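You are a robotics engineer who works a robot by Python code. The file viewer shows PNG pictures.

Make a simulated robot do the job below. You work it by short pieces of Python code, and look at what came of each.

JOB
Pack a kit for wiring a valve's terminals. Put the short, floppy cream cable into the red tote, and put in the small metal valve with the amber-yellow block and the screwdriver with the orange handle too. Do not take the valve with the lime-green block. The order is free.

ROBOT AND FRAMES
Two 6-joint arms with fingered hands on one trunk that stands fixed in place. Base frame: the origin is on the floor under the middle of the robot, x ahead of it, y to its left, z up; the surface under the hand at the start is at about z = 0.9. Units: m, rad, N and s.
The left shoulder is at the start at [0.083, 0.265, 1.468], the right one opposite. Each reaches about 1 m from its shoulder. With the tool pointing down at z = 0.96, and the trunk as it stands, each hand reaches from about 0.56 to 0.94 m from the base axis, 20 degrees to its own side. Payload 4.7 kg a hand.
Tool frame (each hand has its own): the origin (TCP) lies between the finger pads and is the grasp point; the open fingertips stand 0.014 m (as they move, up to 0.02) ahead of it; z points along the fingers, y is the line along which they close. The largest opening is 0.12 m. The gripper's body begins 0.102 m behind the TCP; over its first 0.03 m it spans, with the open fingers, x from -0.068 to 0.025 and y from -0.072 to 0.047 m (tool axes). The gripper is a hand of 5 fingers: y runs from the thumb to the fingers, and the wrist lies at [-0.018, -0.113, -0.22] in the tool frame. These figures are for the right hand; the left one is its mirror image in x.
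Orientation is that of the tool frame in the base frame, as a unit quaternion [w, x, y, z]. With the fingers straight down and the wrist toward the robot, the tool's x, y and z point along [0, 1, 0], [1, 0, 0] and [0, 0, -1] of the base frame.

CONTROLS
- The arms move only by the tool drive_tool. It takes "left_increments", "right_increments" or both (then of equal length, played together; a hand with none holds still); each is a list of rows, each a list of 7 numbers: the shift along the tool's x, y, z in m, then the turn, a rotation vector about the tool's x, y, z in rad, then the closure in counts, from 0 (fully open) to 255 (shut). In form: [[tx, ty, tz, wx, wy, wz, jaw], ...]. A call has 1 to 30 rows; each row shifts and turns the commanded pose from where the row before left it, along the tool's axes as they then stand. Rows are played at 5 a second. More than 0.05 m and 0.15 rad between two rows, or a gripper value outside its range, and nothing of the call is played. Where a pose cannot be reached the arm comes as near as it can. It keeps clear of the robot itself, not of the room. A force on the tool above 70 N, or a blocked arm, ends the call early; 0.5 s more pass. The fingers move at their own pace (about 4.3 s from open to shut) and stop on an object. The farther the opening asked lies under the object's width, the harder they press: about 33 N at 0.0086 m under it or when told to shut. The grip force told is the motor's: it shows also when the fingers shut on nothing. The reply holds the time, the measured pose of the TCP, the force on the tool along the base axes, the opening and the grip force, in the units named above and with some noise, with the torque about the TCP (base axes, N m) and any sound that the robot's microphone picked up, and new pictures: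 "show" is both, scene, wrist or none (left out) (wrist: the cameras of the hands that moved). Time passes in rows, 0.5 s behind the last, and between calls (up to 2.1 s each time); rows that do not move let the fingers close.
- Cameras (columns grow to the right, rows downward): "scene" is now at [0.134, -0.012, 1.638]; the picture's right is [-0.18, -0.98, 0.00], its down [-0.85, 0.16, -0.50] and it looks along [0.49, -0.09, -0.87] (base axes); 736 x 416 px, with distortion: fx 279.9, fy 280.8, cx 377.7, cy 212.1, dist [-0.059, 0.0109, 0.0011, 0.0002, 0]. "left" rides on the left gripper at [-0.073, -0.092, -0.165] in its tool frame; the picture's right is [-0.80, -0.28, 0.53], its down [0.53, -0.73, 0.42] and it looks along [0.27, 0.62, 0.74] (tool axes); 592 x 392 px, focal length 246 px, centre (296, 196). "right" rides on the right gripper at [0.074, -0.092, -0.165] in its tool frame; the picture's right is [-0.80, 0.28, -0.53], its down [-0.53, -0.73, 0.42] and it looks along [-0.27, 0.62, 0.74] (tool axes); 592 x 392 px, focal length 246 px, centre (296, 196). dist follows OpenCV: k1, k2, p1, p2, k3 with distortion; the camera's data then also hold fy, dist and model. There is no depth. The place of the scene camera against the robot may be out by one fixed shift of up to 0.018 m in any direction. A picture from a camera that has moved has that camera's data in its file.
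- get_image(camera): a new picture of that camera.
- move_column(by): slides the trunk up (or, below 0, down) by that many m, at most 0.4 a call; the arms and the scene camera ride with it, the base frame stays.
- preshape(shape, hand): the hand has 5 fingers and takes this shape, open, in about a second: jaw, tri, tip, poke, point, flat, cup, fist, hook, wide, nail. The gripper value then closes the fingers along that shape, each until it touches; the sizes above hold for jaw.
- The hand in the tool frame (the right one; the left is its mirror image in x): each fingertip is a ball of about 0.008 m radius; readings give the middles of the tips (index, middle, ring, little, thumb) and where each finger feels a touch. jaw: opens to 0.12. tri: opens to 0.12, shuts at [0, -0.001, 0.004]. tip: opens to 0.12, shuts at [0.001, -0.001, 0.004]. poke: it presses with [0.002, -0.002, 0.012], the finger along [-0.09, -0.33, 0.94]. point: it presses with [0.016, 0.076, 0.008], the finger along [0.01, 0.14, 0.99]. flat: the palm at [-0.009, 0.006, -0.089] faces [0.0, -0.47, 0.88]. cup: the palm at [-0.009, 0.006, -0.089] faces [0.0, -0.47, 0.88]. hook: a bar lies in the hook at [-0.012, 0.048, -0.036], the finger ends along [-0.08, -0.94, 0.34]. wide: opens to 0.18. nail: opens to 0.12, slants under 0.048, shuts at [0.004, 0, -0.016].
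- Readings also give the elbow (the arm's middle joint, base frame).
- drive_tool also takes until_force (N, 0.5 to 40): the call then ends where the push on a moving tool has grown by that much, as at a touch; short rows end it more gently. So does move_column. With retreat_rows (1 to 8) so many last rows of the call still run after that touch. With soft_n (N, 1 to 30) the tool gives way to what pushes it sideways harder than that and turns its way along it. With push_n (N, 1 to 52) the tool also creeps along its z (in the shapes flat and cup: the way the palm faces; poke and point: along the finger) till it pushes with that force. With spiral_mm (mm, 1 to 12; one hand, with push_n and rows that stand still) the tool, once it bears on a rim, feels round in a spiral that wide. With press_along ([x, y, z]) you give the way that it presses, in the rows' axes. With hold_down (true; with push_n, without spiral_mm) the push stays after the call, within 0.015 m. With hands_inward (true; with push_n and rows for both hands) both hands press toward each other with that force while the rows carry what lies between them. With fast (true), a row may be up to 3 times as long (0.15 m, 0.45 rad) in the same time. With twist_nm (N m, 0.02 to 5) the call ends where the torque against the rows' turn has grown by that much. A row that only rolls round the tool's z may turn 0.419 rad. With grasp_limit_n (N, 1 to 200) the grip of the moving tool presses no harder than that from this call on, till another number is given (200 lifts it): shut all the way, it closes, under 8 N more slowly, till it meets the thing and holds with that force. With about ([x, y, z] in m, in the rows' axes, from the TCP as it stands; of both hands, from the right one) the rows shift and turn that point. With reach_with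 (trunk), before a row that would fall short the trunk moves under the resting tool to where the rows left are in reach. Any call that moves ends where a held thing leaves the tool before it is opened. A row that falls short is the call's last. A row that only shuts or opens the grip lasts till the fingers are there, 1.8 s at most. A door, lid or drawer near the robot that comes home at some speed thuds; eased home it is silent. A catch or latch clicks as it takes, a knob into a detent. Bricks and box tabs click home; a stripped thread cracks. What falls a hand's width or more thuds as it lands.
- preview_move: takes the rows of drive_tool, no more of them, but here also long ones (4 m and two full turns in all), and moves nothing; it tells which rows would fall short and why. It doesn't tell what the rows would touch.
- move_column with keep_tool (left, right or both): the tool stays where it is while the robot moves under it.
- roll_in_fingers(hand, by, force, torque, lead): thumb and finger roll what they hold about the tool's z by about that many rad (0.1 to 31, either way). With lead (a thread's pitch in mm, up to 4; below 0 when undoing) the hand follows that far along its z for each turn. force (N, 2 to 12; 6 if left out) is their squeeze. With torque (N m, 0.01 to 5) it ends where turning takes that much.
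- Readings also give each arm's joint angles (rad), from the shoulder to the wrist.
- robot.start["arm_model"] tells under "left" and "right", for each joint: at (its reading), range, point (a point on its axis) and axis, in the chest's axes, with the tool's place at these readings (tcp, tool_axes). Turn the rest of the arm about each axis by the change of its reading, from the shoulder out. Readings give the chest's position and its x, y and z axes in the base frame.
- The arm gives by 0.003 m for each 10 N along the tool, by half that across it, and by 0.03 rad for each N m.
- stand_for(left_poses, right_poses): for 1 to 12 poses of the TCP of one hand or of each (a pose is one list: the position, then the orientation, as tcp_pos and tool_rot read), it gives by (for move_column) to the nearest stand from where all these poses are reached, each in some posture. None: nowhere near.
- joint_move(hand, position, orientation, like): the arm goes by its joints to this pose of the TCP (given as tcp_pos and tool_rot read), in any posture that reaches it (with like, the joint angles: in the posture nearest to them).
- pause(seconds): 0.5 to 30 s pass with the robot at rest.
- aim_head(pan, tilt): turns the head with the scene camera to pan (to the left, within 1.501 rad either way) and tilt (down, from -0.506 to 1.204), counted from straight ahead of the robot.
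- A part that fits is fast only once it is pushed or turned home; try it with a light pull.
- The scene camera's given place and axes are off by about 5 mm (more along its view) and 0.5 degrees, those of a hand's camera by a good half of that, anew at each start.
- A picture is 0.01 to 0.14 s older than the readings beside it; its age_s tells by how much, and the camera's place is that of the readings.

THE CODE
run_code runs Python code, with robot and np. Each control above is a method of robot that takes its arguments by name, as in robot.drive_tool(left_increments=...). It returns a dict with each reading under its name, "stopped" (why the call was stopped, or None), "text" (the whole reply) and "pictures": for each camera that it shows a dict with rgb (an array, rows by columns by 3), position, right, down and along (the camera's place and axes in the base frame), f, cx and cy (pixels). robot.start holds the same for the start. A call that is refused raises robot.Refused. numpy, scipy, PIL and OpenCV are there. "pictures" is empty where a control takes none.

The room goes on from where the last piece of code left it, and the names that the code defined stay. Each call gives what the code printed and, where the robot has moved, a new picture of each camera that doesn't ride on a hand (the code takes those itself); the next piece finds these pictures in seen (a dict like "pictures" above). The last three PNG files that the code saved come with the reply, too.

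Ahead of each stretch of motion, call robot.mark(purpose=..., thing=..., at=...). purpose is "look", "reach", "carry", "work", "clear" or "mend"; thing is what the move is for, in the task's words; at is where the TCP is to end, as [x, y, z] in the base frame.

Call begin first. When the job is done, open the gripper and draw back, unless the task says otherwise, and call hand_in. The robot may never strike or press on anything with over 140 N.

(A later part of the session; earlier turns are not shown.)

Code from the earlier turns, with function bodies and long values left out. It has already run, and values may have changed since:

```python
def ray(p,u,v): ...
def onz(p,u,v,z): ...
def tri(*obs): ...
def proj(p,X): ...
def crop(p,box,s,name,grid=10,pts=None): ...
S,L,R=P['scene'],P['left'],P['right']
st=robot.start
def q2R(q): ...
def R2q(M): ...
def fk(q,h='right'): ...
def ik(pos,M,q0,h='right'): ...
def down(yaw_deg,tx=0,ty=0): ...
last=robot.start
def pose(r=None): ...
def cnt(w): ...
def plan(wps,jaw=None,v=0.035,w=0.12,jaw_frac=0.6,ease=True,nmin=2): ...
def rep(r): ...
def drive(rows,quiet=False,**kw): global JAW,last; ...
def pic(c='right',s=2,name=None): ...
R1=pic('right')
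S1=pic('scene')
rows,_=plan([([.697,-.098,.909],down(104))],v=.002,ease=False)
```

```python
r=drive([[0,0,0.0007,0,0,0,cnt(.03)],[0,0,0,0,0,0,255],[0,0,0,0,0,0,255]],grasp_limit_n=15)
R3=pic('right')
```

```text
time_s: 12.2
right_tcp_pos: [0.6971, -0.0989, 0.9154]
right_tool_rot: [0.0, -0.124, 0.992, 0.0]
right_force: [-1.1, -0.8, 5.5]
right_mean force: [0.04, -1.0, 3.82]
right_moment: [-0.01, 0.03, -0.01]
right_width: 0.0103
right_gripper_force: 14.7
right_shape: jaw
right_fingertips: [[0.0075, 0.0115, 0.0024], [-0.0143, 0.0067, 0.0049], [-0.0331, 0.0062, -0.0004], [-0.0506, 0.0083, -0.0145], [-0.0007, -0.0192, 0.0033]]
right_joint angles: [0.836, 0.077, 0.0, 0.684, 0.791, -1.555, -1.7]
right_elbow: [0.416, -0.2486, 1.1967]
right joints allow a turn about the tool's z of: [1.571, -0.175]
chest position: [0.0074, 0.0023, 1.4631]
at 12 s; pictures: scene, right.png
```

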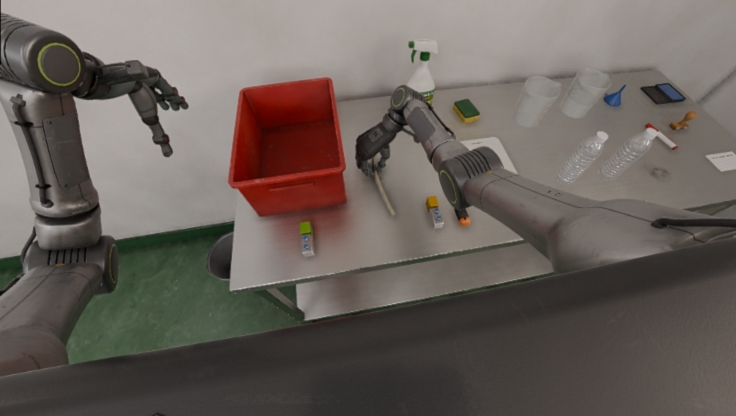

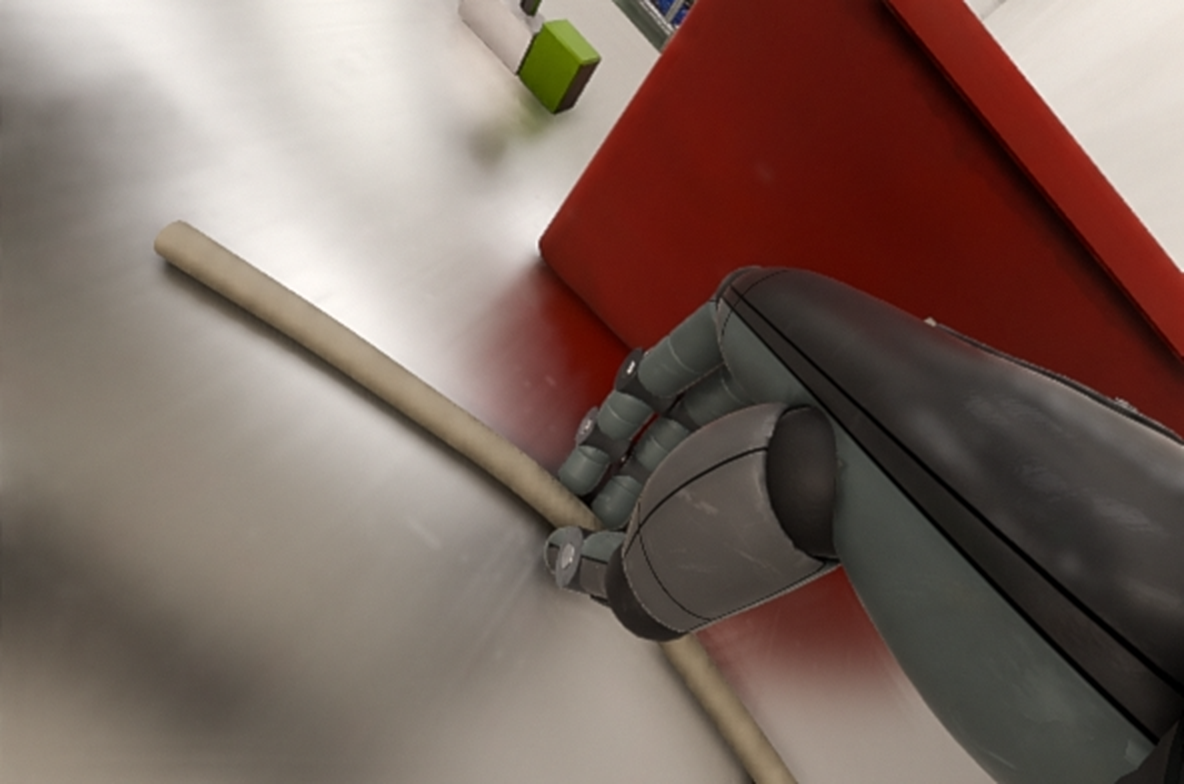

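```python
robot.mark(purpose='carry',thing='short, floppy cream cable',at=[.76,.14,.95])
rows=[[0,0,-d,0,0,0,255] for d in (.003,.006,.01,.015,.02,.02,.02,.015,.008)]
r=drive(rows)
R4=pic('right');S4=pic('scene')
```

```text
time_s: 14.6
right_tcp_pos: [0.694, -0.0976, 1.0311]
right_tool_rot: [0.0, -0.124, 0.992, 0.0]
right_force: [-0.7, 0.6, -1.5]
right_moment: [0.0, 0.0, -0.02]
right_width: 0.0005
right_gripper_force: 15.2
right_shape: jaw
right_fingertips: [[0.007, 0.011, 0.0038], [-0.0149, 0.0072, 0.0064], [-0.0337, 0.0013, -0.0001], [-0.0506, 0.0039, -0.0137], [-0.0005, -0.0177, 0.0054]]
right_joint angles: [0.826, 0.101, 0.0, 1.059, 0.838, -1.819, -1.447]
right_elbow: [0.414, -0.2575, 1.1978]
right joints allow a turn about the tool's z of: [1.571, -0.698]
chest position: [0.0079, 0.0018, 1.4636]
at 15 s; pictures: scene, right.png, scene.png
```

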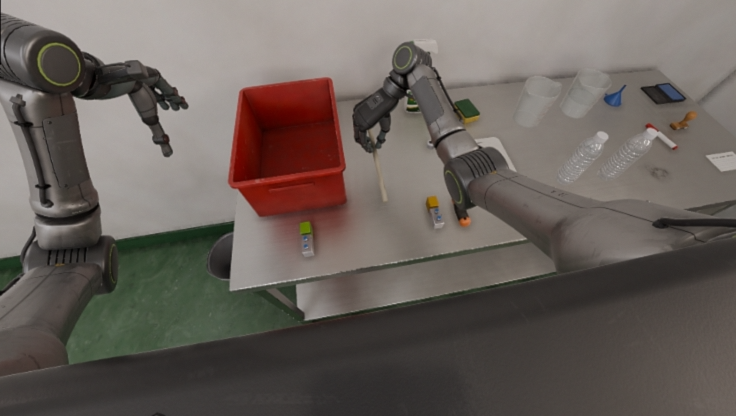

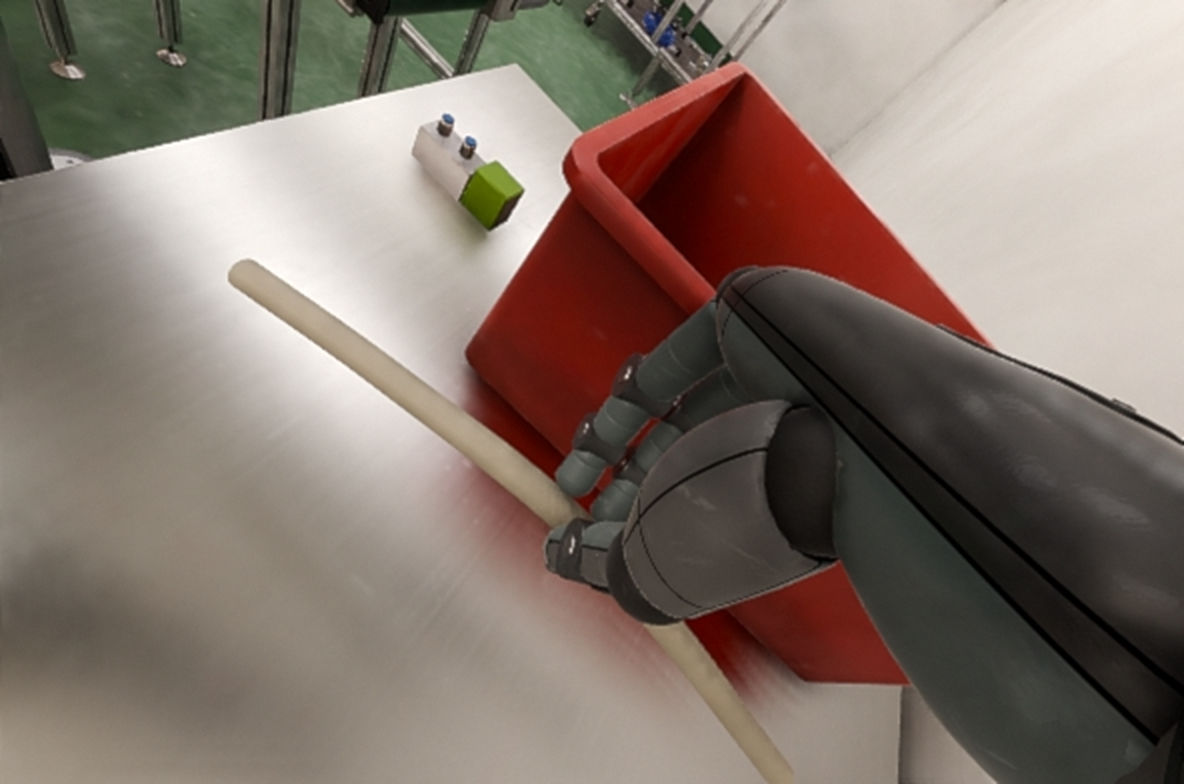

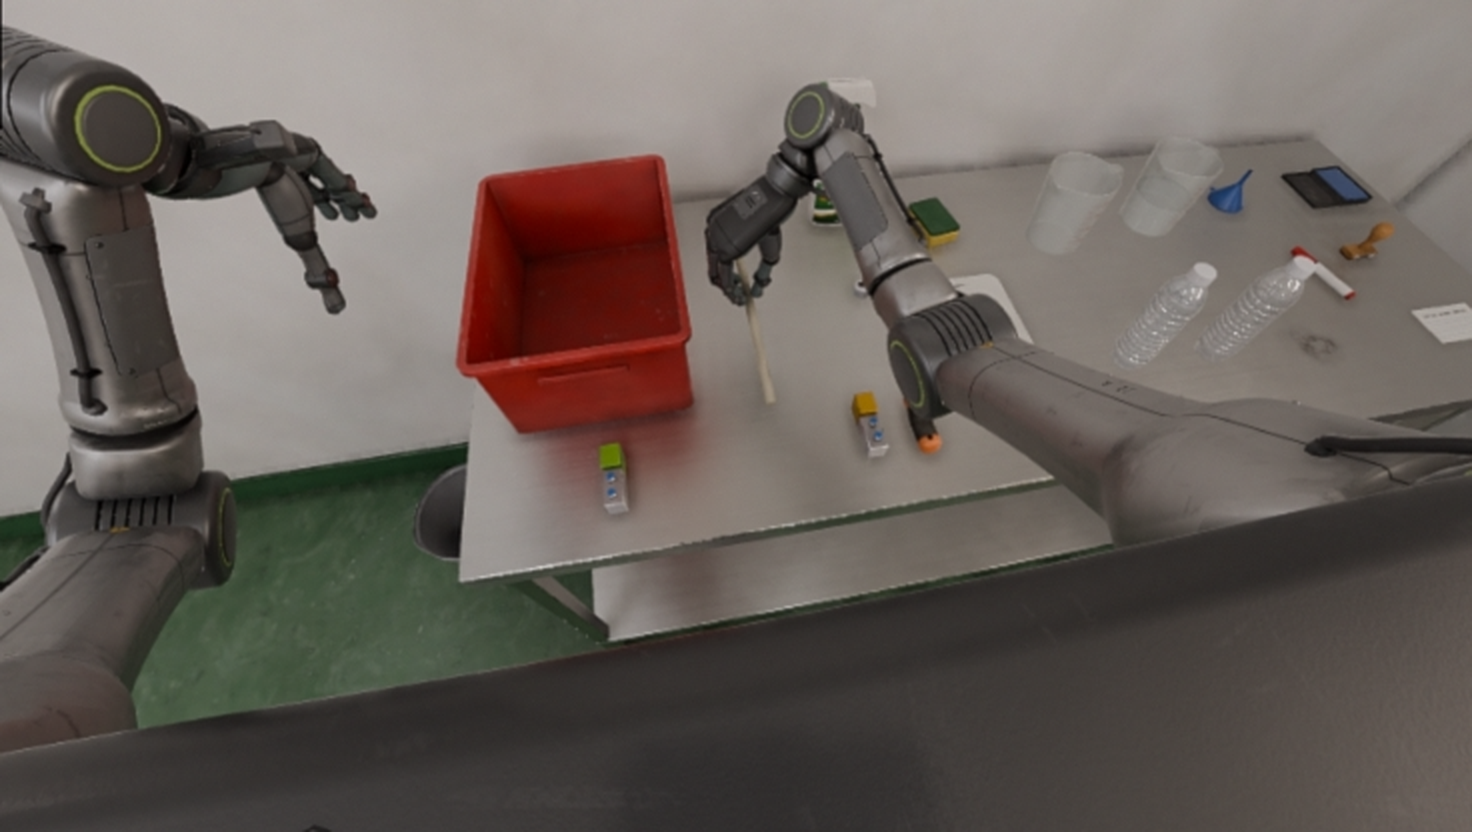

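```python
e1=tri((S4,385.3,200.5),(R4,118,135));e2=tri((S4,369,128),(R4,391,392));print(e1,e2)
p,M=pose();print(M.T@(e1[0]-p),M.T@(e2[0]-p))
print('floor FL',onz(S,263,132,.905),onz(L,346,162,.905),onz(R,87,103,.905))
print('floor FR',onz(S,334,120,.905),onz(L,445,98,.905))
print('inner rim',[onz(S,*uv,1.08).round(3) for uv in [(244,91),(328,80),(340,166),(233,182)]])
print('outer rim',[onz(S,*uv,1.08).round(3) for uv in [(240,89),(332,77),(346,169),(228,186)]])
print('inner rim L',[onz(L,*uv,1.08).round(3) for uv in [(315,121),(438,26),(418,286)]])
print('inner rim R',[onz(R,*uv,1.08).round(3) for uv in [(72,18),(233,128),(42,371)]])
print('NR inner rim',tri((S,340,166),(R4,299,78),(R1,320,47)),'NL',tri((S,233,182),(R4,371,37),(L,418,286)))
crop(S4,(345,100,405,210),8,'a.png')
crop(R4,(240,190,360,330),7,'b.png')
r=robot.get_image(camera='left');print(r['text'])
```

```text
(array([ 0.5298, -0.1083,  0.9925]), [0.0007, 0.0007]) (array([ 0.8512, -0.1144,  0.9805]), [0.0193, 0.0193])
[0.1618 0.03   0.0386] [-0.1483 -0.0549  0.0506]
floor FL [0.9562 0.2633 0.905 ] [0.9666 0.2728 0.905 ] [0.9591 0.2744 0.905 ]
floor FR [ 0.9683 -0.0005  0.905 ] [0.9623 0.0059 0.905 ]
inner rim [array([0.957, 0.264, 1.08 ]), array([ 0.958, -0.003,  1.08 ]), array([ 0.599, -0.001,  1.08 ]), array([0.599, 0.268, 1.08 ])]
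outer rim [array([0.97 , 0.278, 1.08 ]), array([ 0.971, -0.017,  1.08 ]), array([ 0.586, -0.015,  1.08 ]), array([0.588, 0.279, 1.08 ])]
inner rim L [array([0.959, 0.276, 1.08 ]), array([0.967, 0.002, 1.08 ]), array([0.599, 0.273, 1.08 ])]
inner rim R [array([0.96, 0.28, 1.08]), array([0.963, 0.006, 1.08 ]), array([0.591, 0.007, 1.08 ])]
NR inner rim (array([ 0.5988, -0.0004,  1.0828]), [0.0021, 0.0016, 0.0006]) NL (array([0.5988, 0.2709, 1.0769]), [0.0029, 0.0027, 0.0027])
taken
at 15 s; pictures: a.png, b.png
```

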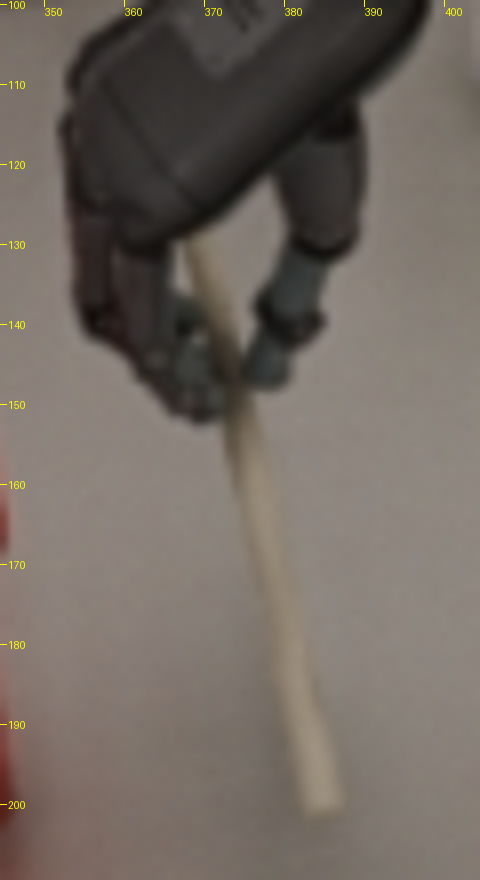

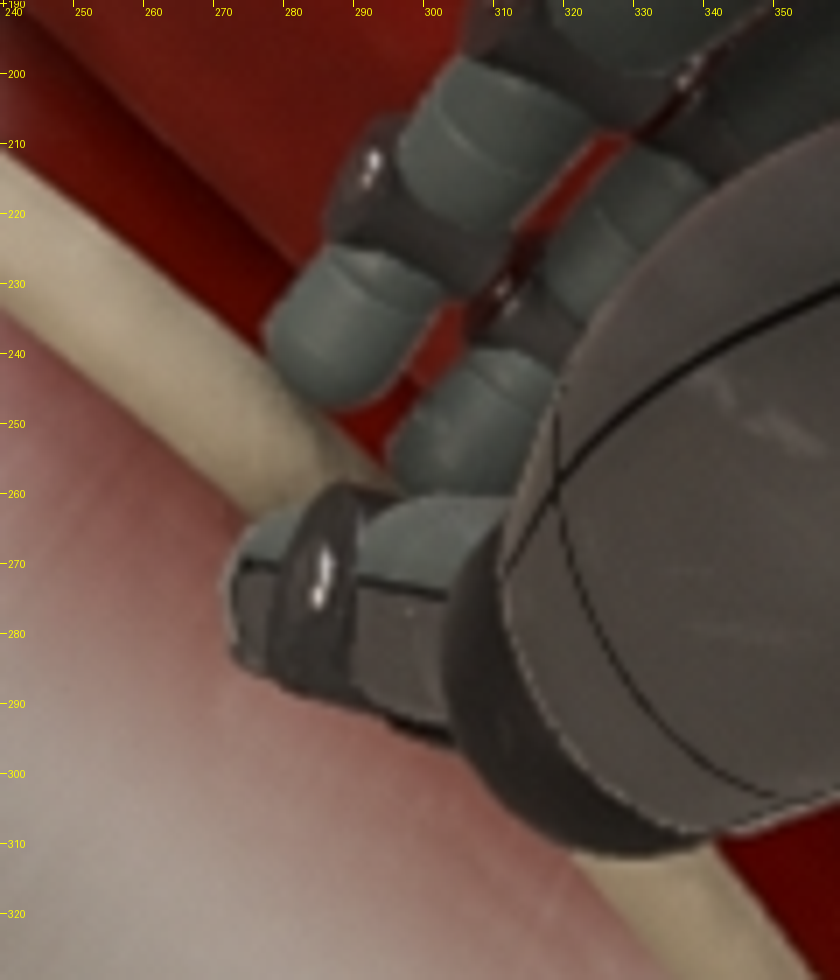

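```python
o,d=ray(R4,392,394)
ts=np.linspace(.2,.5,300);X=o+ts[:,None]*d;i=np.argmin(abs(np.linalg.norm(X-p,axis=1)-.174));eF=M.T@(X[i]-p);eN=M.T@(e1[0]-p);print(eF,eN)
for yaw,x,y in [(66,.76,.138),(64,.755,.138),(68,.76,.14)]:
    g=np.array([x,y,.93]);Mg=down(yaw)
    q,e=ik(g,Mg,last['right_joint angles']);print(yaw,e,q.round(2),g+Mg@eF,g+Mg@eN,fk(q)[2][[3,5]])
rows,path=plan([([.70,-.098,1.13],down(102)),([.715,-.05,1.175],down(96)),([.755,.10,1.175],down(70)),([.76,.138,1.14],down(66)),([.76,.138,.93],down(66))],v=.03)
print(len(rows),robot.preview_move(right_increments=rows)['text'])
```

```text
[-0.1592 -0.0604  0.034 ] [0.1618 0.03   0.0386]
66 0.015404833818838452 [ 1.14 -0.21  0.    0.17  0.65 -0.77 -1.04] [0.8809 0.0181 0.896 ] [0.6244 0.2312 0.8914] [[ 0.4432 -0.1015  1.2945]
 [ 0.7128  0.0215  1.1545]]
64 0.009617131442633386 [ 1.14 -0.21  0.    0.17  0.63 -0.76 -1.  ] [0.8717 0.0139 0.896 ] [0.6227 0.2359 0.8914] [[ 0.4419 -0.0997  1.2935]
 [ 0.7105  0.0246  1.1529]]
68 0.018388380306207347 [ 1.14 -0.21  0.    0.17  0.67 -0.79 -1.08] [0.885  0.0244 0.896 ] [0.6212 0.2284 0.8914] [[ 0.4435 -0.1015  1.295 ]
 [ 0.7133  0.0214  1.1554]]
22 right hand would fall short: row 21, 22 (row 21: the arm is stretched; short by 0.021 m and 0.0 rad; the last pose is in reach with the trunk moved by -0.05 m; with reach_with the robot looks for a place from which the rows are in reach)
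right fingertips at the last pose, as now bent (base frame): [[0.761, 0.151, 0.928], [0.779, 0.138, 0.924], [0.793, 0.126, 0.931], [0.811, 0.121, 0.945], [0.756, 0.122, 0.926]]
at 15 s; pictures: scene
```

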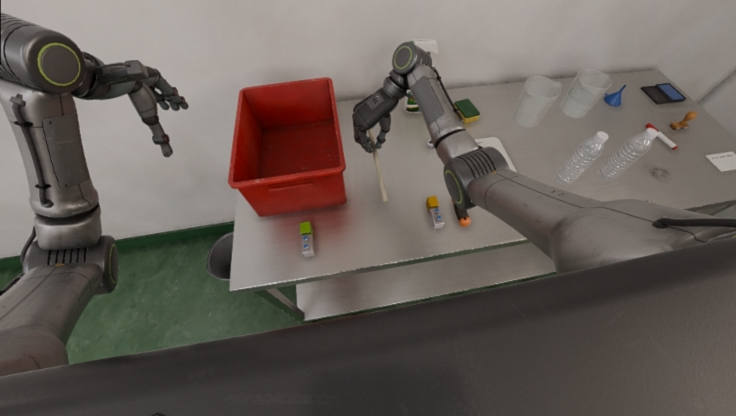

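```python
CP0=np.array(st['chest position'])
for dz in (-.08,-.10,-.12):
  CP=CP0+[0,0,dz]
  for yaw,x,y in [(72,.772,.15),(68,.765,.15),(66,.76,.15)]:
    g=np.array([x,y,.93]);Mg=down(yaw)
    q,e=ik(g,Mg,last['right_joint angles']);print(dz,yaw,round(e,4),q.round(2),(g+Mg@eF).round(3),(g+Mg@eN).round(3),fk(q)[2][[3,5]].round(3).tolist())
CP=CP0
rows,path=plan([([.70,-.098,1.13],down(102)),([.715,-.05,1.17],down(96)),([.755,.10,1.17],down(73)),([.765,.15,1.145],down(68))],v=.025,w=.1)
print(len(rows),robot.preview_move(right_increments=rows)['text'])
for g,Mg in path: print(g.round(3),(g+Mg@eF).round(3),(g+Mg@eN).round(3))
```

```text
-0.08 72 0.0098 [ 1.26 -0.19  0.    0.17  0.7  -0.93 -1.07] [0.905 0.043 0.896] [0.627 0.229 0.891] [[0.46, -0.095, 1.259], [0.742, 0.033, 1.152]]
-0.08 68 0.0 [ 1.24 -0.2   0.    0.22  0.64 -0.93 -0.97] [0.89  0.034 0.896] [0.626 0.238 0.891] [[0.456, -0.094, 1.249], [0.739, 0.038, 1.15]]
-0.08 66 0.0 [ 1.12 -0.21  0.    0.45  0.53 -1.02 -0.85] [0.881 0.03  0.896] [0.624 0.243 0.891] [[0.44, -0.101, 1.208], [0.73, 0.039, 1.15]]
-0.1 72 0.0046 [ 1.29 -0.18  0.    0.17  0.71 -0.96 -1.05] [0.905 0.043 0.896] [0.627 0.229 0.891] [[0.464, -0.094, 1.25], [0.748, 0.035, 1.151]]
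-0.1 68 0.0 [ 1.16 -0.2   0.    0.43  0.56 -1.05 -0.88] [0.89  0.034 0.896] [0.626 0.238 0.891] [[0.447, -0.101, 1.202], [0.739, 0.038, 1.15]]
-0.1 66 0.0 [ 1.1  -0.21  0.    0.55  0.49 -1.1  -0.81] [0.881 0.03  0.896] [0.624 0.243 0.891] [[0.436, -0.103, 1.181], [0.73, 0.039, 1.15]]
-0.12 72 0.0 [ 1.3  -0.18  0.    0.21  0.69 -1.01 -1.02] [0.905 0.043 0.896] [0.627 0.229 0.891] [[0.465, -0.094, 1.234], [0.754, 0.037, 1.15]]
-0.12 68 0.0 [ 1.14 -0.2   0.    0.53  0.53 -1.13 -0.83] [0.89  0.034 0.896] [0.626 0.238 0.891] [[0.445, -0.104, 1.175], [0.739, 0.038, 1.15]]
-0.12 66 0.0 [ 1.1  -0.21  0.    0.63  0.48 -1.16 -0.77] [0.881 0.03  0.896] [0.624 0.243 0.891] [[0.435, -0.104, 1.158], [0.73, 0.039, 1.15]]
18 every row is in reach
right fingertips at the last pose, as now bent (base frame): [[0.765, 0.163, 1.143], [0.783, 0.151, 1.139], [0.798, 0.139, 1.146], [0.816, 0.134, 1.16], [0.761, 0.134, 1.141]]
[ 0.694 -0.098  1.041] [ 0.863 -0.118  1.007] [ 0.53  -0.108  1.002]
[ 0.694 -0.098  1.06 ] [ 0.863 -0.119  1.026] [ 0.53  -0.107  1.021]
[ 0.696 -0.098  1.085] [ 0.864 -0.12   1.051] [ 0.531 -0.106  1.046]
[ 0.697 -0.098  1.107] [ 0.866 -0.122  1.073] [ 0.533 -0.104  1.068]
[ 0.7   -0.098  1.126] [ 0.868 -0.124  1.092] [ 0.535 -0.103  1.088]
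[ 0.703 -0.091  1.145] [ 0.871 -0.122  1.111] [ 0.539 -0.091  1.107]
[ 0.709 -0.071  1.163] [ 0.875 -0.109  1.129] [ 0.545 -0.064  1.124]
[ 0.715 -0.049  1.17 ] [ 0.88  -0.093  1.136] [ 0.551 -0.036  1.131]
[ 0.721 -0.029  1.17 ] [ 0.883 -0.082  1.136] [ 0.558 -0.005  1.131]
[ 0.728 -0.007  1.17 ] [ 0.886 -0.07   1.136] [0.566 0.026 1.131]
[0.734 0.017 1.17 ] [ 0.888 -0.056  1.136] [0.575 0.059 1.131]
[0.74 0.04 1.17] [ 0.89  -0.042  1.136] [0.584 0.092 1.131]
[0.746 0.064 1.17 ] [ 0.891 -0.027  1.136] [0.594 0.125 1.131]
[0.752 0.087 1.17 ] [ 0.89  -0.013  1.136] [0.603 0.157 1.131]
[0.757 0.108 1.169] [0.89  0.002 1.135] [0.612 0.186 1.13 ]
[0.761 0.129 1.159] [0.89  0.018 1.125] [0.619 0.212 1.121]
[0.764 0.143 1.15 ] [0.89  0.029 1.116] [0.624 0.23  1.111]
[0.765 0.15  1.145] [0.89  0.034 1.111] [0.626 0.238 1.106]
at 15 s; pictures: scene
```

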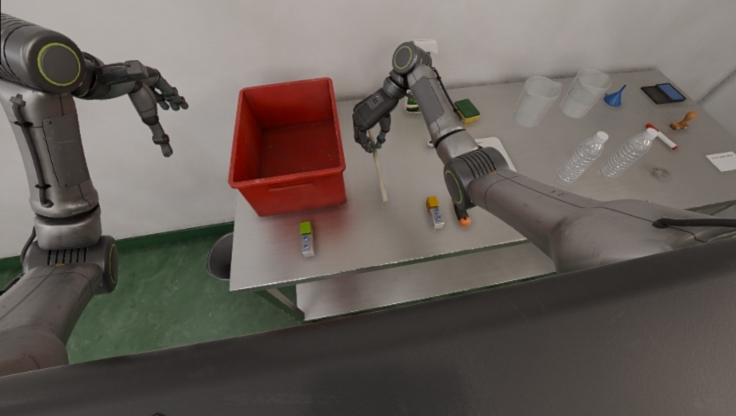

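```python
robot.mark(purpose='carry',thing='short, floppy cream cable',at=[.765,.15,.935])
r=drive(rows)
R5=pic('right');S5=pic('scene');L5=pic('left')
```

```text
time_s: 18.8
right_tcp_pos: [0.7674, 0.1485, 1.1461]
right_tool_rot: [0.0, 0.193, 0.981, 0.001]
right_force: [0.3, 0.4, -2.2]
right_moment: [0.06, 0.04, -0.02]
right_width: 0.0004
right_gripper_force: 14.6
right_shape: jaw
right_fingertips: [[0.007, 0.011, 0.0038], [-0.0149, 0.0072, 0.0064], [-0.0337, 0.0013, -0.0001], [-0.0506, 0.0039, -0.0137], [-0.0005, -0.0177, 0.0054]]
right_joint angles: [1.152, -0.188, 0.0, 0.826, 0.494, -1.382, -0.686]
right_elbow: [0.4495, -0.109, 1.2984]
right joints allow a turn about the tool's z of: [0.349, -0.349]
chest position: [0.0069, 0.0031, 1.4626]
at 19 s; pictures: scene, right.png, scene.png, left.png
```

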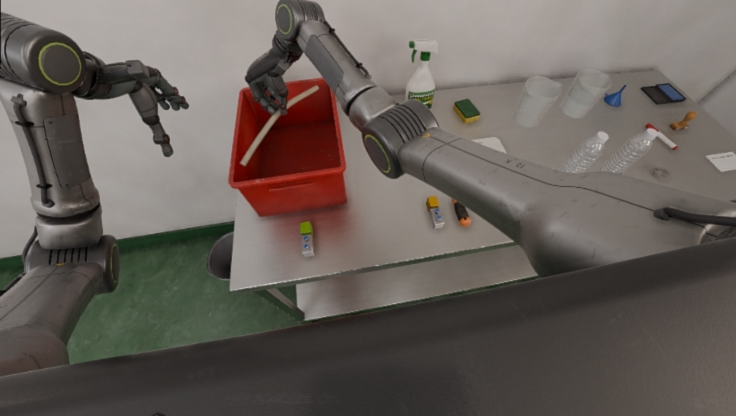

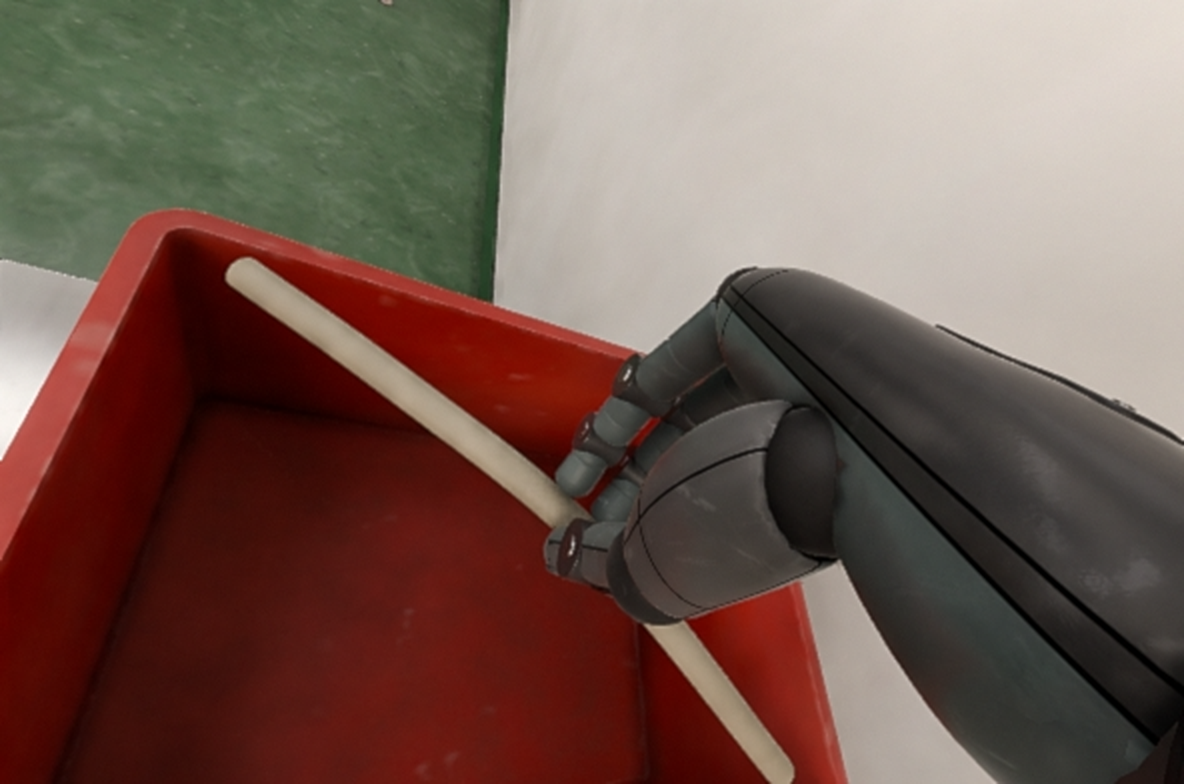

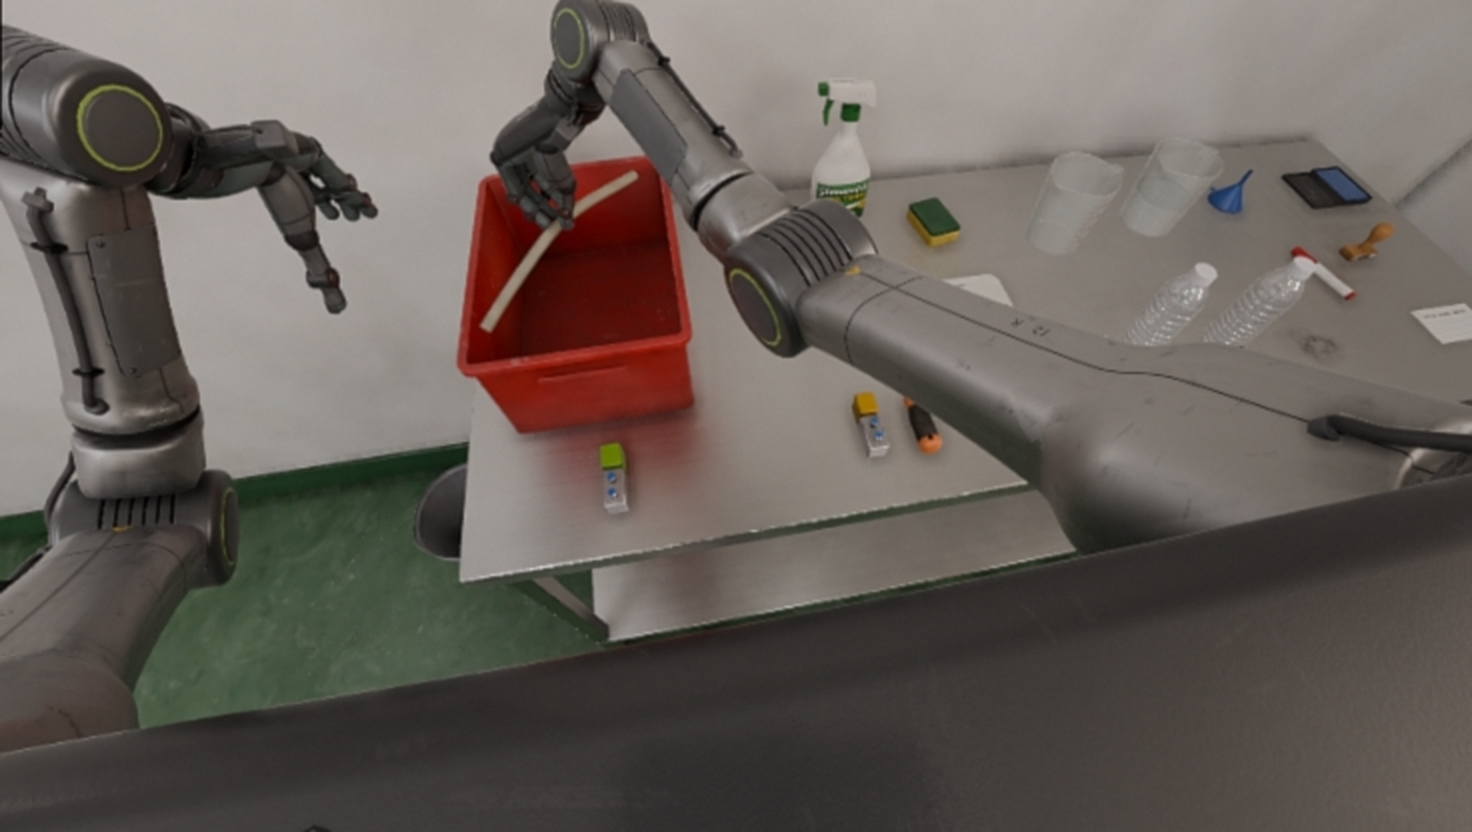

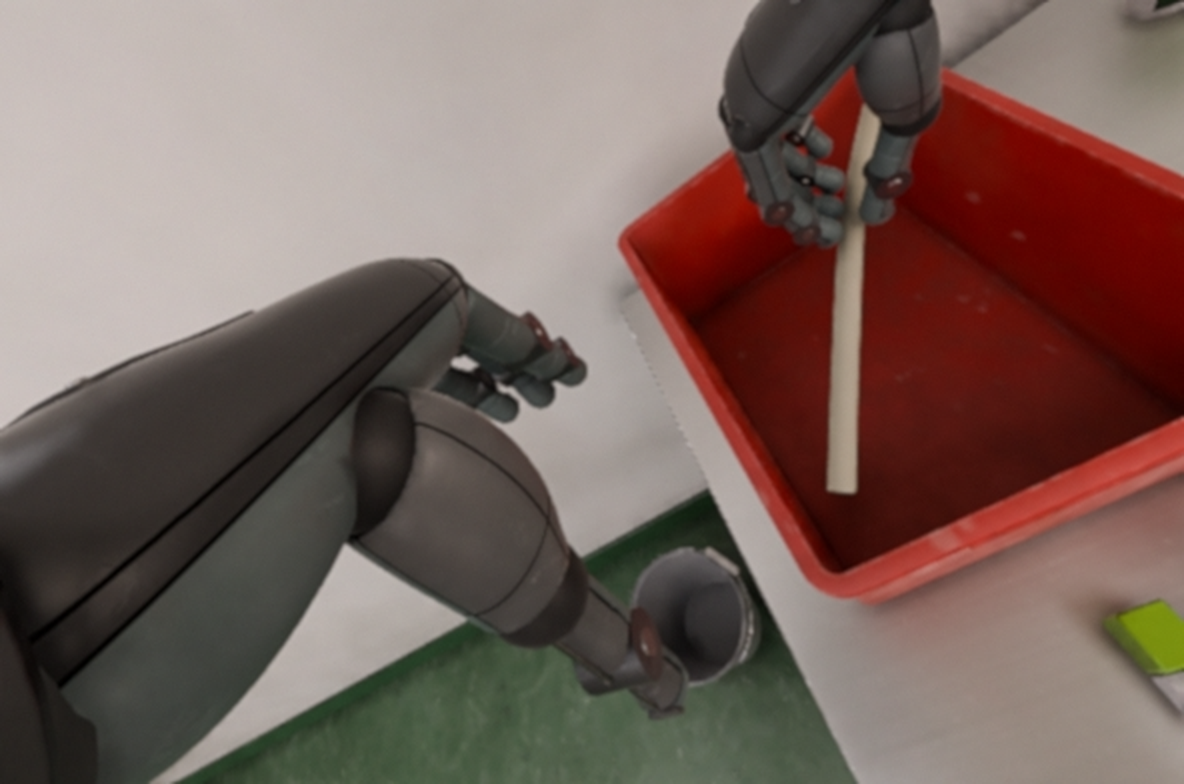

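```python
a=tri((S5,242.5,165),(R5,117,134),(L5,421,245));b=tri((S5,318.5,87.5),(R5,392,390));print(a,b)
if a[0][0]>.615 and a[0][1]<.255 and b[0][1]>.018:
    last=robot.move_column(by=-.10);rep(last)
    if not last['stopped']:
        rows,_=plan([([.765,.15,.965],down(68))],v=.02)
        r=drive(rows,quiet=True)
        rows,_=plan([([.765,.15,.933],down(68))],v=.005,ease=False)
        r=drive(rows,until_force=5)
R6=pic('right');L6=pic('left')
```

```text
(array([0.6293, 0.2413, 1.103 ]), [0.004, 0.0029, 0.0042]) (array([0.9223, 0.0301, 1.0834]), [0.0011, 0.0011])
time_s: 20.9
right_tcp_pos: [0.766, 0.1494, 1.0471]
right_tool_rot: [0.0, 0.193, 0.981, 0.001]
right_force: [0.1, -0.2, -1.5]
right_moment: [-0.05, -0.01, 0.05]
right_width: 0.0004
right_gripper_force: 15.2
right_shape: jaw
right_fingertips: [[0.007, 0.011, 0.0038], [-0.0149, 0.0072, 0.0064], [-0.0337, 0.0013, -0.0001], [-0.0506, 0.0039, -0.0137], [-0.0005, -0.0177, 0.0054]]
right_joint angles: [1.152, -0.19, 0.0, 0.824, 0.496, -1.381, -0.686]
right_elbow: [0.4461, -0.1065, 1.1977]
chest position: [0.0063, 0.0018, 1.3651]
time_s: 24.4
right_tcp_pos: [0.7663, 0.149, 0.9351]
right_tool_rot: [0.002, 0.193, 0.981, -0.002]
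right_force: [-1.1, 0.9, 0.9]
right_moment: [-0.03, 0.01, 0.04]
right_width: 0.0004
right_gripper_force: 14.7
right_shape: jaw
right_fingertips: [[0.0072, 0.0098, 0.0021], [-0.0149, 0.0072, 0.0064], [-0.0337, 0.0013, -0.0001], [-0.0506, 0.0039, -0.0137], [-0.0007, -0.0184, 0.0056]]
right_joint angles: [1.114, -0.208, 0.0, 0.56, 0.51, -1.119, -0.834]
right_elbow: [0.4384, -0.1049, 1.1845]
right joints allow a turn about the tool's z of: [0.175, 0.0]
chest position: [0.0063, 0.002, 1.3651]
at 24 s; pictures: scene, right.png, left.png
```

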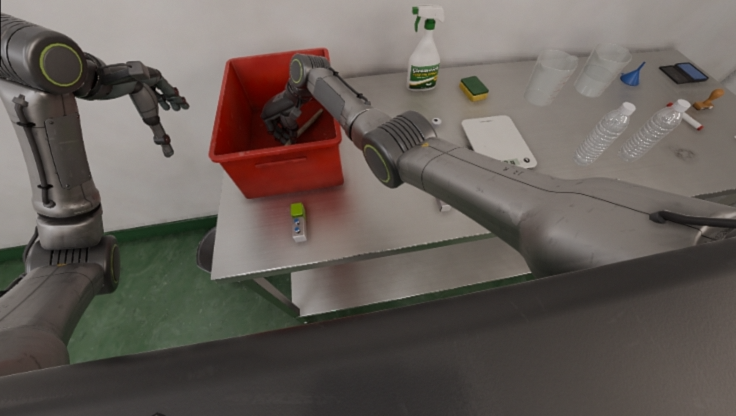

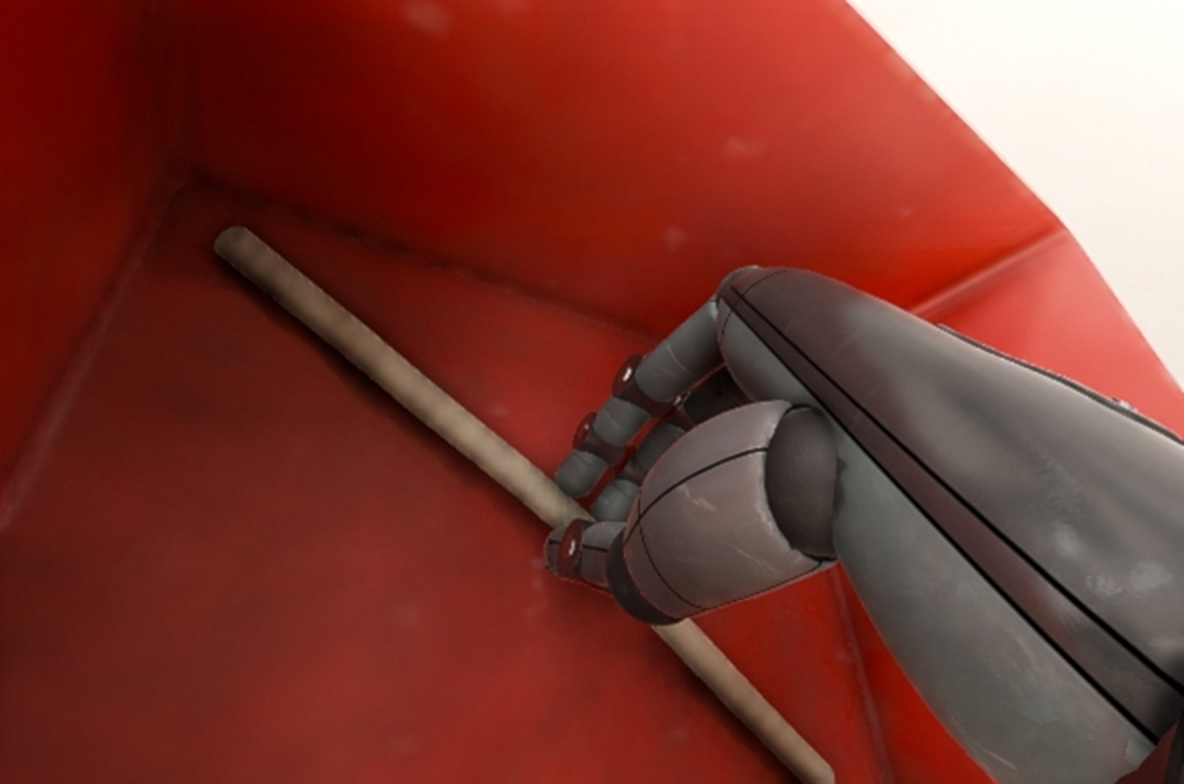

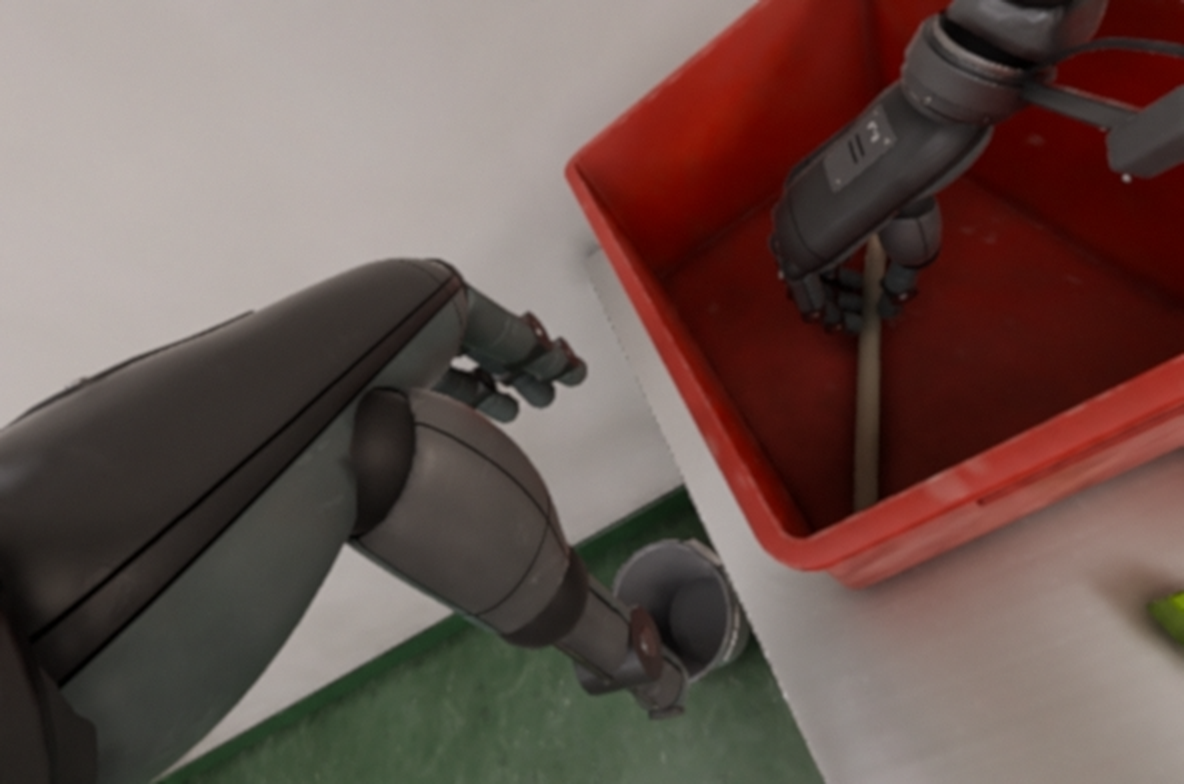

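```python
CP=np.array(last['chest position'])
print('block top',[onz(S1,*uv,.9406).round(4) for uv in [(427,197),(436,195.5),(438.5,205),(429.5,206)]])
print('ports',[onz(S1,*uv,.945).round(4) for uv in [(436.2,209.7),(438.7,216.7)]])
print('end',[onz(S1,*uv,.93).round(4) for uv in [(434,224),(443.5,222.5)]],[onz(S1,*uv,.90).round(4) for uv in [(433.7,228.3),(441.5,227)]])
print('lime body top',tri((S,311.5,250.5),(R1,216,44.5)))
crop(S5,(420,185,490,240),14,'a.png')
# clearance model
def boxd(X,lo,hi): return np.linalg.norm(np.maximum(0,np.maximum(np.array(lo)-X,X-np.array(hi))),axis=1)
WALLS=[([.585,-.015,.9],[.6,.285,1.083]),([.96,-.015,.9],[.975,.285,1.083]),([.585,-.015,.9],[.975,0.002,1.083]),([.585,.27,.9],[.975,.285,1.083])]
HS=[(x,y,z,.012) for x in (-.056,.016) for y,z in [(.05,-.03),(.05,-.06),(.035,-.1)]]+[(0,-.045,0,.012),(0,-.055,-.04,.015),(0,-.048,-.085,.025)]
HS+=[(-.018,-.113*t+(1-t)*0,-.22*t-.115*(1-t),.04) for t in np.linspace(0,1,6)]+[(.077,-.098,-.175,.025),(.04,-.1,-.19,.015)]
HS=np.array(HS)
def clear(g,Mg,q):
    X=g+HS[:,:3]@Mg.T; r=HS[:,3]; pts=fk(q)[2]
    F=np.array([pts[5]+(pts[4]-pts[5])*t for t in np.linspace(0,1.2,13)]+[pts[3]]); X=np.r_[X,F]; r=np.r_[r,[.043]*13,.065]
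    d=np.min([boxd(X,*w) for w in WALLS],0)-r; return d.min(),int(d.argmin())
CAB=np.array([np.array([.62,.247])*(1-t)+np.array([.766,.145])*t for t in np.linspace(0,1,15)]+[np.array([.766,.145])*(1-t)+np.array([.93,.028])*t for t in np.linspace(0,1,15)])
def cabd(g,yaw,xs,ys=(0,)):
    M0=down(yaw);X=np.array([g[:2]+(M0@[x,y,0])[:2] for x in xs for y in ys]);return np.linalg.norm(X[:,None]-CAB[None],axis=2).min()
res=[];qn=last['right_joint angles']
for yaw in (20,35,45,55,65,80):
  for x in np.arange(.68,.84,.0125):
    for y in np.arange(.08,.23,.0125):
      g=np.array([x,y,.93]);cd=cabd(g,yaw,np.linspace(-.052,.045,6))
      if cd<.032 or cd>.06 or cabd(g,yaw,[0,-.02])<.045: continue
      for ty in (-12,0,12):
        Mg=down(yaw,0,ty);q,e=ik(g,Mg,qn)
        if e<.001 and q[3]>.2: c,i=clear(g,Mg,q);res.append((round(c,3),i,yaw,ty,round(x,3),round(y,3),round(cd,3),round(q[3],2)))
res.sort(reverse=True)
for r_ in res[:15]:print(*r_)
print();
for r_ in [r for r in res if r[3]==0][:10]:print(*r_)
print('now',clear(*pose(),qn))
```

```text
block top [array([ 0.5515, -0.2397,  0.9406]), array([ 0.5519, -0.2677,  0.9406]), array([ 0.5187, -0.2655,  0.9406]), array([ 0.5201, -0.2386,  0.9406])]
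ports [array([ 0.5022, -0.2528,  0.945 ]), array([ 0.4788, -0.2533,  0.945 ])]
end [array([ 0.4659, -0.2384,  0.93  ]), array([ 0.4656, -0.2667,  0.93  ])] [array([ 0.4663, -0.2431,  0.9   ]), array([ 0.4663, -0.2671,  0.9   ])]
lime body top (array([0.4466, 0.1104, 0.9317]), [0.0008, 0.0008])
0.015 3 20 12 0.78 0.217 0.038 0.33
0.011 3 35 0 0.78 0.205 0.04 0.23
0.01 19 45 0 0.68 0.13 0.054 1.27
0.01 4 45 -12 0.792 0.192 0.046 0.24
0.008 20 65 -12 0.692 0.13 0.045 1.23
0.008 13 80 12 0.692 0.13 0.033 0.6
0.008 13 80 12 0.68 0.13 0.04 0.72
0.008 4 65 -12 0.78 0.192 0.039 0.39
0.007 20 65 -12 0.692 0.118 0.056 1.26
0.007 15 55 -12 0.78 0.192 0.047 0.48
0.006 3 45 0 0.767 0.205 0.041 0.4
0.005 20 55 0 0.68 0.142 0.051 1.19
0.005 12 55 0 0.742 0.105 0.046 0.97
0.004 3 35 12 0.755 0.217 0.035 0.48
0.003 20 80 -12 0.68 0.13 0.04 1.22

0.011 3 35 0 0.78 0.205 0.04 0.23
0.01 19 45 0 0.68 0.13 0.054 1.27
0.006 3 45 0 0.767 0.205 0.041 0.4
0.005 20 55 0 0.68 0.142 0.051 1.19
0.005 12 55 0 0.742 0.105 0.046 0.97
0.003 15 35 0 0.692 0.118 0.049 1.28
0.003 15 35 0 0.692 0.105 0.06 1.31
0.002 21 20 0 0.742 0.08 0.041 1.17
0.002 15 45 0 0.692 0.13 0.047 1.22
0.002 15 45 0 0.692 0.118 0.057 1.25
now (np.float64(0.03271739405542755), 23)
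at 24 s; pictures: a.png
```

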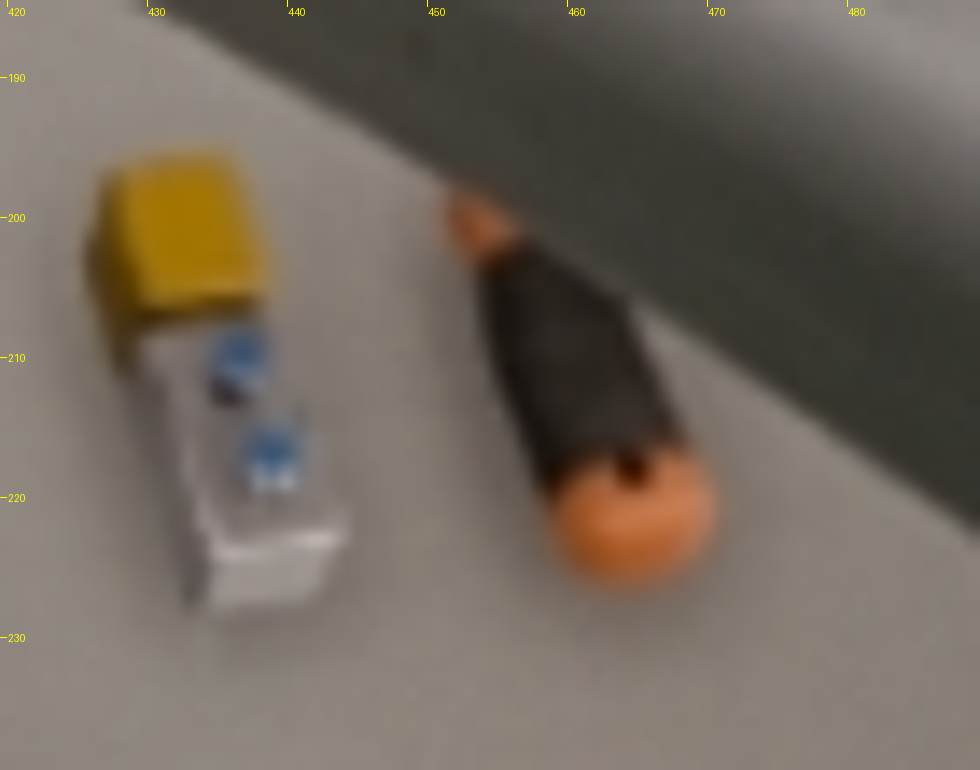

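```python
def check(path,every=1):
    q=last['right_joint angles']
    for k,(g,Mg) in enumerate(path):
        q,e=ik(g,Mg,q);c,i=clear(g,Mg,q)
        if k%every==0 or k==len(path)-1: print(g.round(3),round(e,4),q.round(2),'clr',round(c,3),i,'elb',fk(q)[2][3].round(2))
W=[([.755,.14,1.07],down(68)),([.70,.07,1.135],down(70)),([.60,-.09,1.125],down(78)),([.525,-.23,1.05],down(88)),([.508,-.253,1.0],down(90))]
rows,path=plan(W,jaw=cnt(.055),v=.04)
check(path);print(robot.preview_move(right_increments=rows)['text'])
for g in ([.508,-.253,.925],[.51,-.335,.92]):
    q,e=ik(np.array(g),down(90),last['right_joint angles']);print(e,q,fk(q)[2][3:6])
```

```text
[0.766 0.149 0.951] 0.0 [ 1.15 -0.2   0.    0.52  0.53 -1.12 -0.83] clr 0.044 23 elb [ 0.44 -0.1   1.2 ]
[0.765 0.148 0.983] 0.0 [ 1.14 -0.2   0.    0.64  0.5  -1.22 -0.78] clr 0.057 4 elb [ 0.44 -0.11  1.19]
[0.762 0.146 1.023] 0.0 [ 1.14 -0.19  0.    0.77  0.49 -1.33 -0.72] clr 0.06 4 elb [ 0.44 -0.11  1.19]
[0.757 0.142 1.057] 0.0 [ 1.14 -0.19  0.    0.86  0.49 -1.42 -0.68] clr 0.064 3 elb [ 0.45 -0.11  1.2 ]
[0.749 0.133 1.088] 0.0 [ 1.14 -0.18  0.    0.97  0.5  -1.51 -0.64] clr 0.077 7 elb [ 0.45 -0.11  1.2 ]
[0.729 0.108 1.117] 0.0 [ 1.09 -0.16  0.    1.15  0.51 -1.66 -0.6 ] clr 0.061 6 elb [ 0.44 -0.13  1.18]
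[0.705 0.077 1.134] 0.0 [ 1.04 -0.13  0.    1.32  0.54 -1.78 -0.58] clr 0.049 6 elb [ 0.44 -0.14  1.16]
[0.684 0.048 1.135] 0.0 [ 0.98 -0.1   0.    1.45  0.58 -1.87 -0.58] clr 0.04 6 elb [ 0.43 -0.16  1.14]
[0.663 0.015 1.134] 0.0 [ 0.93 -0.06  0.    1.57  0.64 -1.95 -0.57] clr 0.04 6 elb [ 0.43 -0.18  1.13]
[ 0.642 -0.019  1.131] 0.0003 [ 0.88 -0.01  0.    1.67  0.72 -2.01 -0.56] clr 0.056 6 elb [ 0.42 -0.21  1.11]
[ 0.621 -0.054  1.129] 0.0126 [ 0.82  0.06  0.    1.75  0.84 -2.01 -0.55] clr 0.064 3 elb [ 0.41 -0.25  1.1 ]
[ 0.601 -0.087  1.125] 0.0186 [ 0.77  0.15  0.    1.83  0.96 -2.01 -0.54] clr 0.063 3 elb [ 0.4  -0.29  1.08]
[ 0.583 -0.121  1.118] 0.0188 [ 0.72  0.23  0.    1.89  1.07 -2.01 -0.54] clr 0.073 3 elb [ 0.39 -0.32  1.08]
[ 0.565 -0.156  1.104] 0.0138 [ 0.66  0.31  0.    1.94  1.16 -2.01 -0.56] clr 0.095 3 elb [ 0.37 -0.36  1.07]
[ 0.548 -0.189  1.086] 0.0063 [ 0.6   0.37  0.    1.97  1.22 -2.01 -0.6 ] clr 0.122 0 elb [ 0.35 -0.39  1.06]
[ 0.533 -0.217  1.064] 0.0 [ 0.54  0.42  0.    1.98  1.26 -2.   -0.67] clr 0.144 0 elb [ 0.33 -0.41  1.05]
[ 0.52  -0.238  1.038] 0.0 [ 0.48  0.45  0.    1.98  1.28 -1.97 -0.75] clr 0.162 0 elb [ 0.3  -0.43  1.04]
[ 0.512 -0.249  1.013] 0.0 [ 0.42  0.46  0.    1.96  1.27 -1.95 -0.83] clr 0.173 0 elb [ 0.28 -0.44  1.03]
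[ 0.508 -0.253  1.   ] 0.0 [ 0.4   0.46  0.    1.96  1.25 -1.94 -0.87] clr 0.177 0 elb [ 0.27 -0.44  1.03]
right hand would fall short: row 11, 12, 13, 14 (row 11: joint 5 at its end (1 is at the shoulder); short by 0.041 m and 0.035 rad; another posture of the arm reaches the last pose; with reach_with the robot looks for a place from which the rows are in reach)
right fingertips at the last pose, as now bent (base frame): [[0.501, -0.243, 0.995], [0.523, -0.246, 0.991], [0.541, -0.251, 0.998], [0.558, -0.249, 1.012], [0.509, -0.271, 0.992]]
8.365037742412691e-09 [ 0.31    0.3824  0.      1.851   1.1136 -1.8826 -1.0615] [[ 0.2368 -0.4167  0.9992]
 [ 0.3416 -0.4077  1.029 ]
 [ 0.5258 -0.3665  1.1453]]
1.9492643198989017e-09 [ 0.2828  0.5713  0.      1.7524  1.2698 -1.7918 -1.1634] [[ 0.2215 -0.4897  1.0314]
 [ 0.3292 -0.4877  1.0499]
 [ 0.5278 -0.4485  1.1403]]
at 24 s; pictures: scene
```

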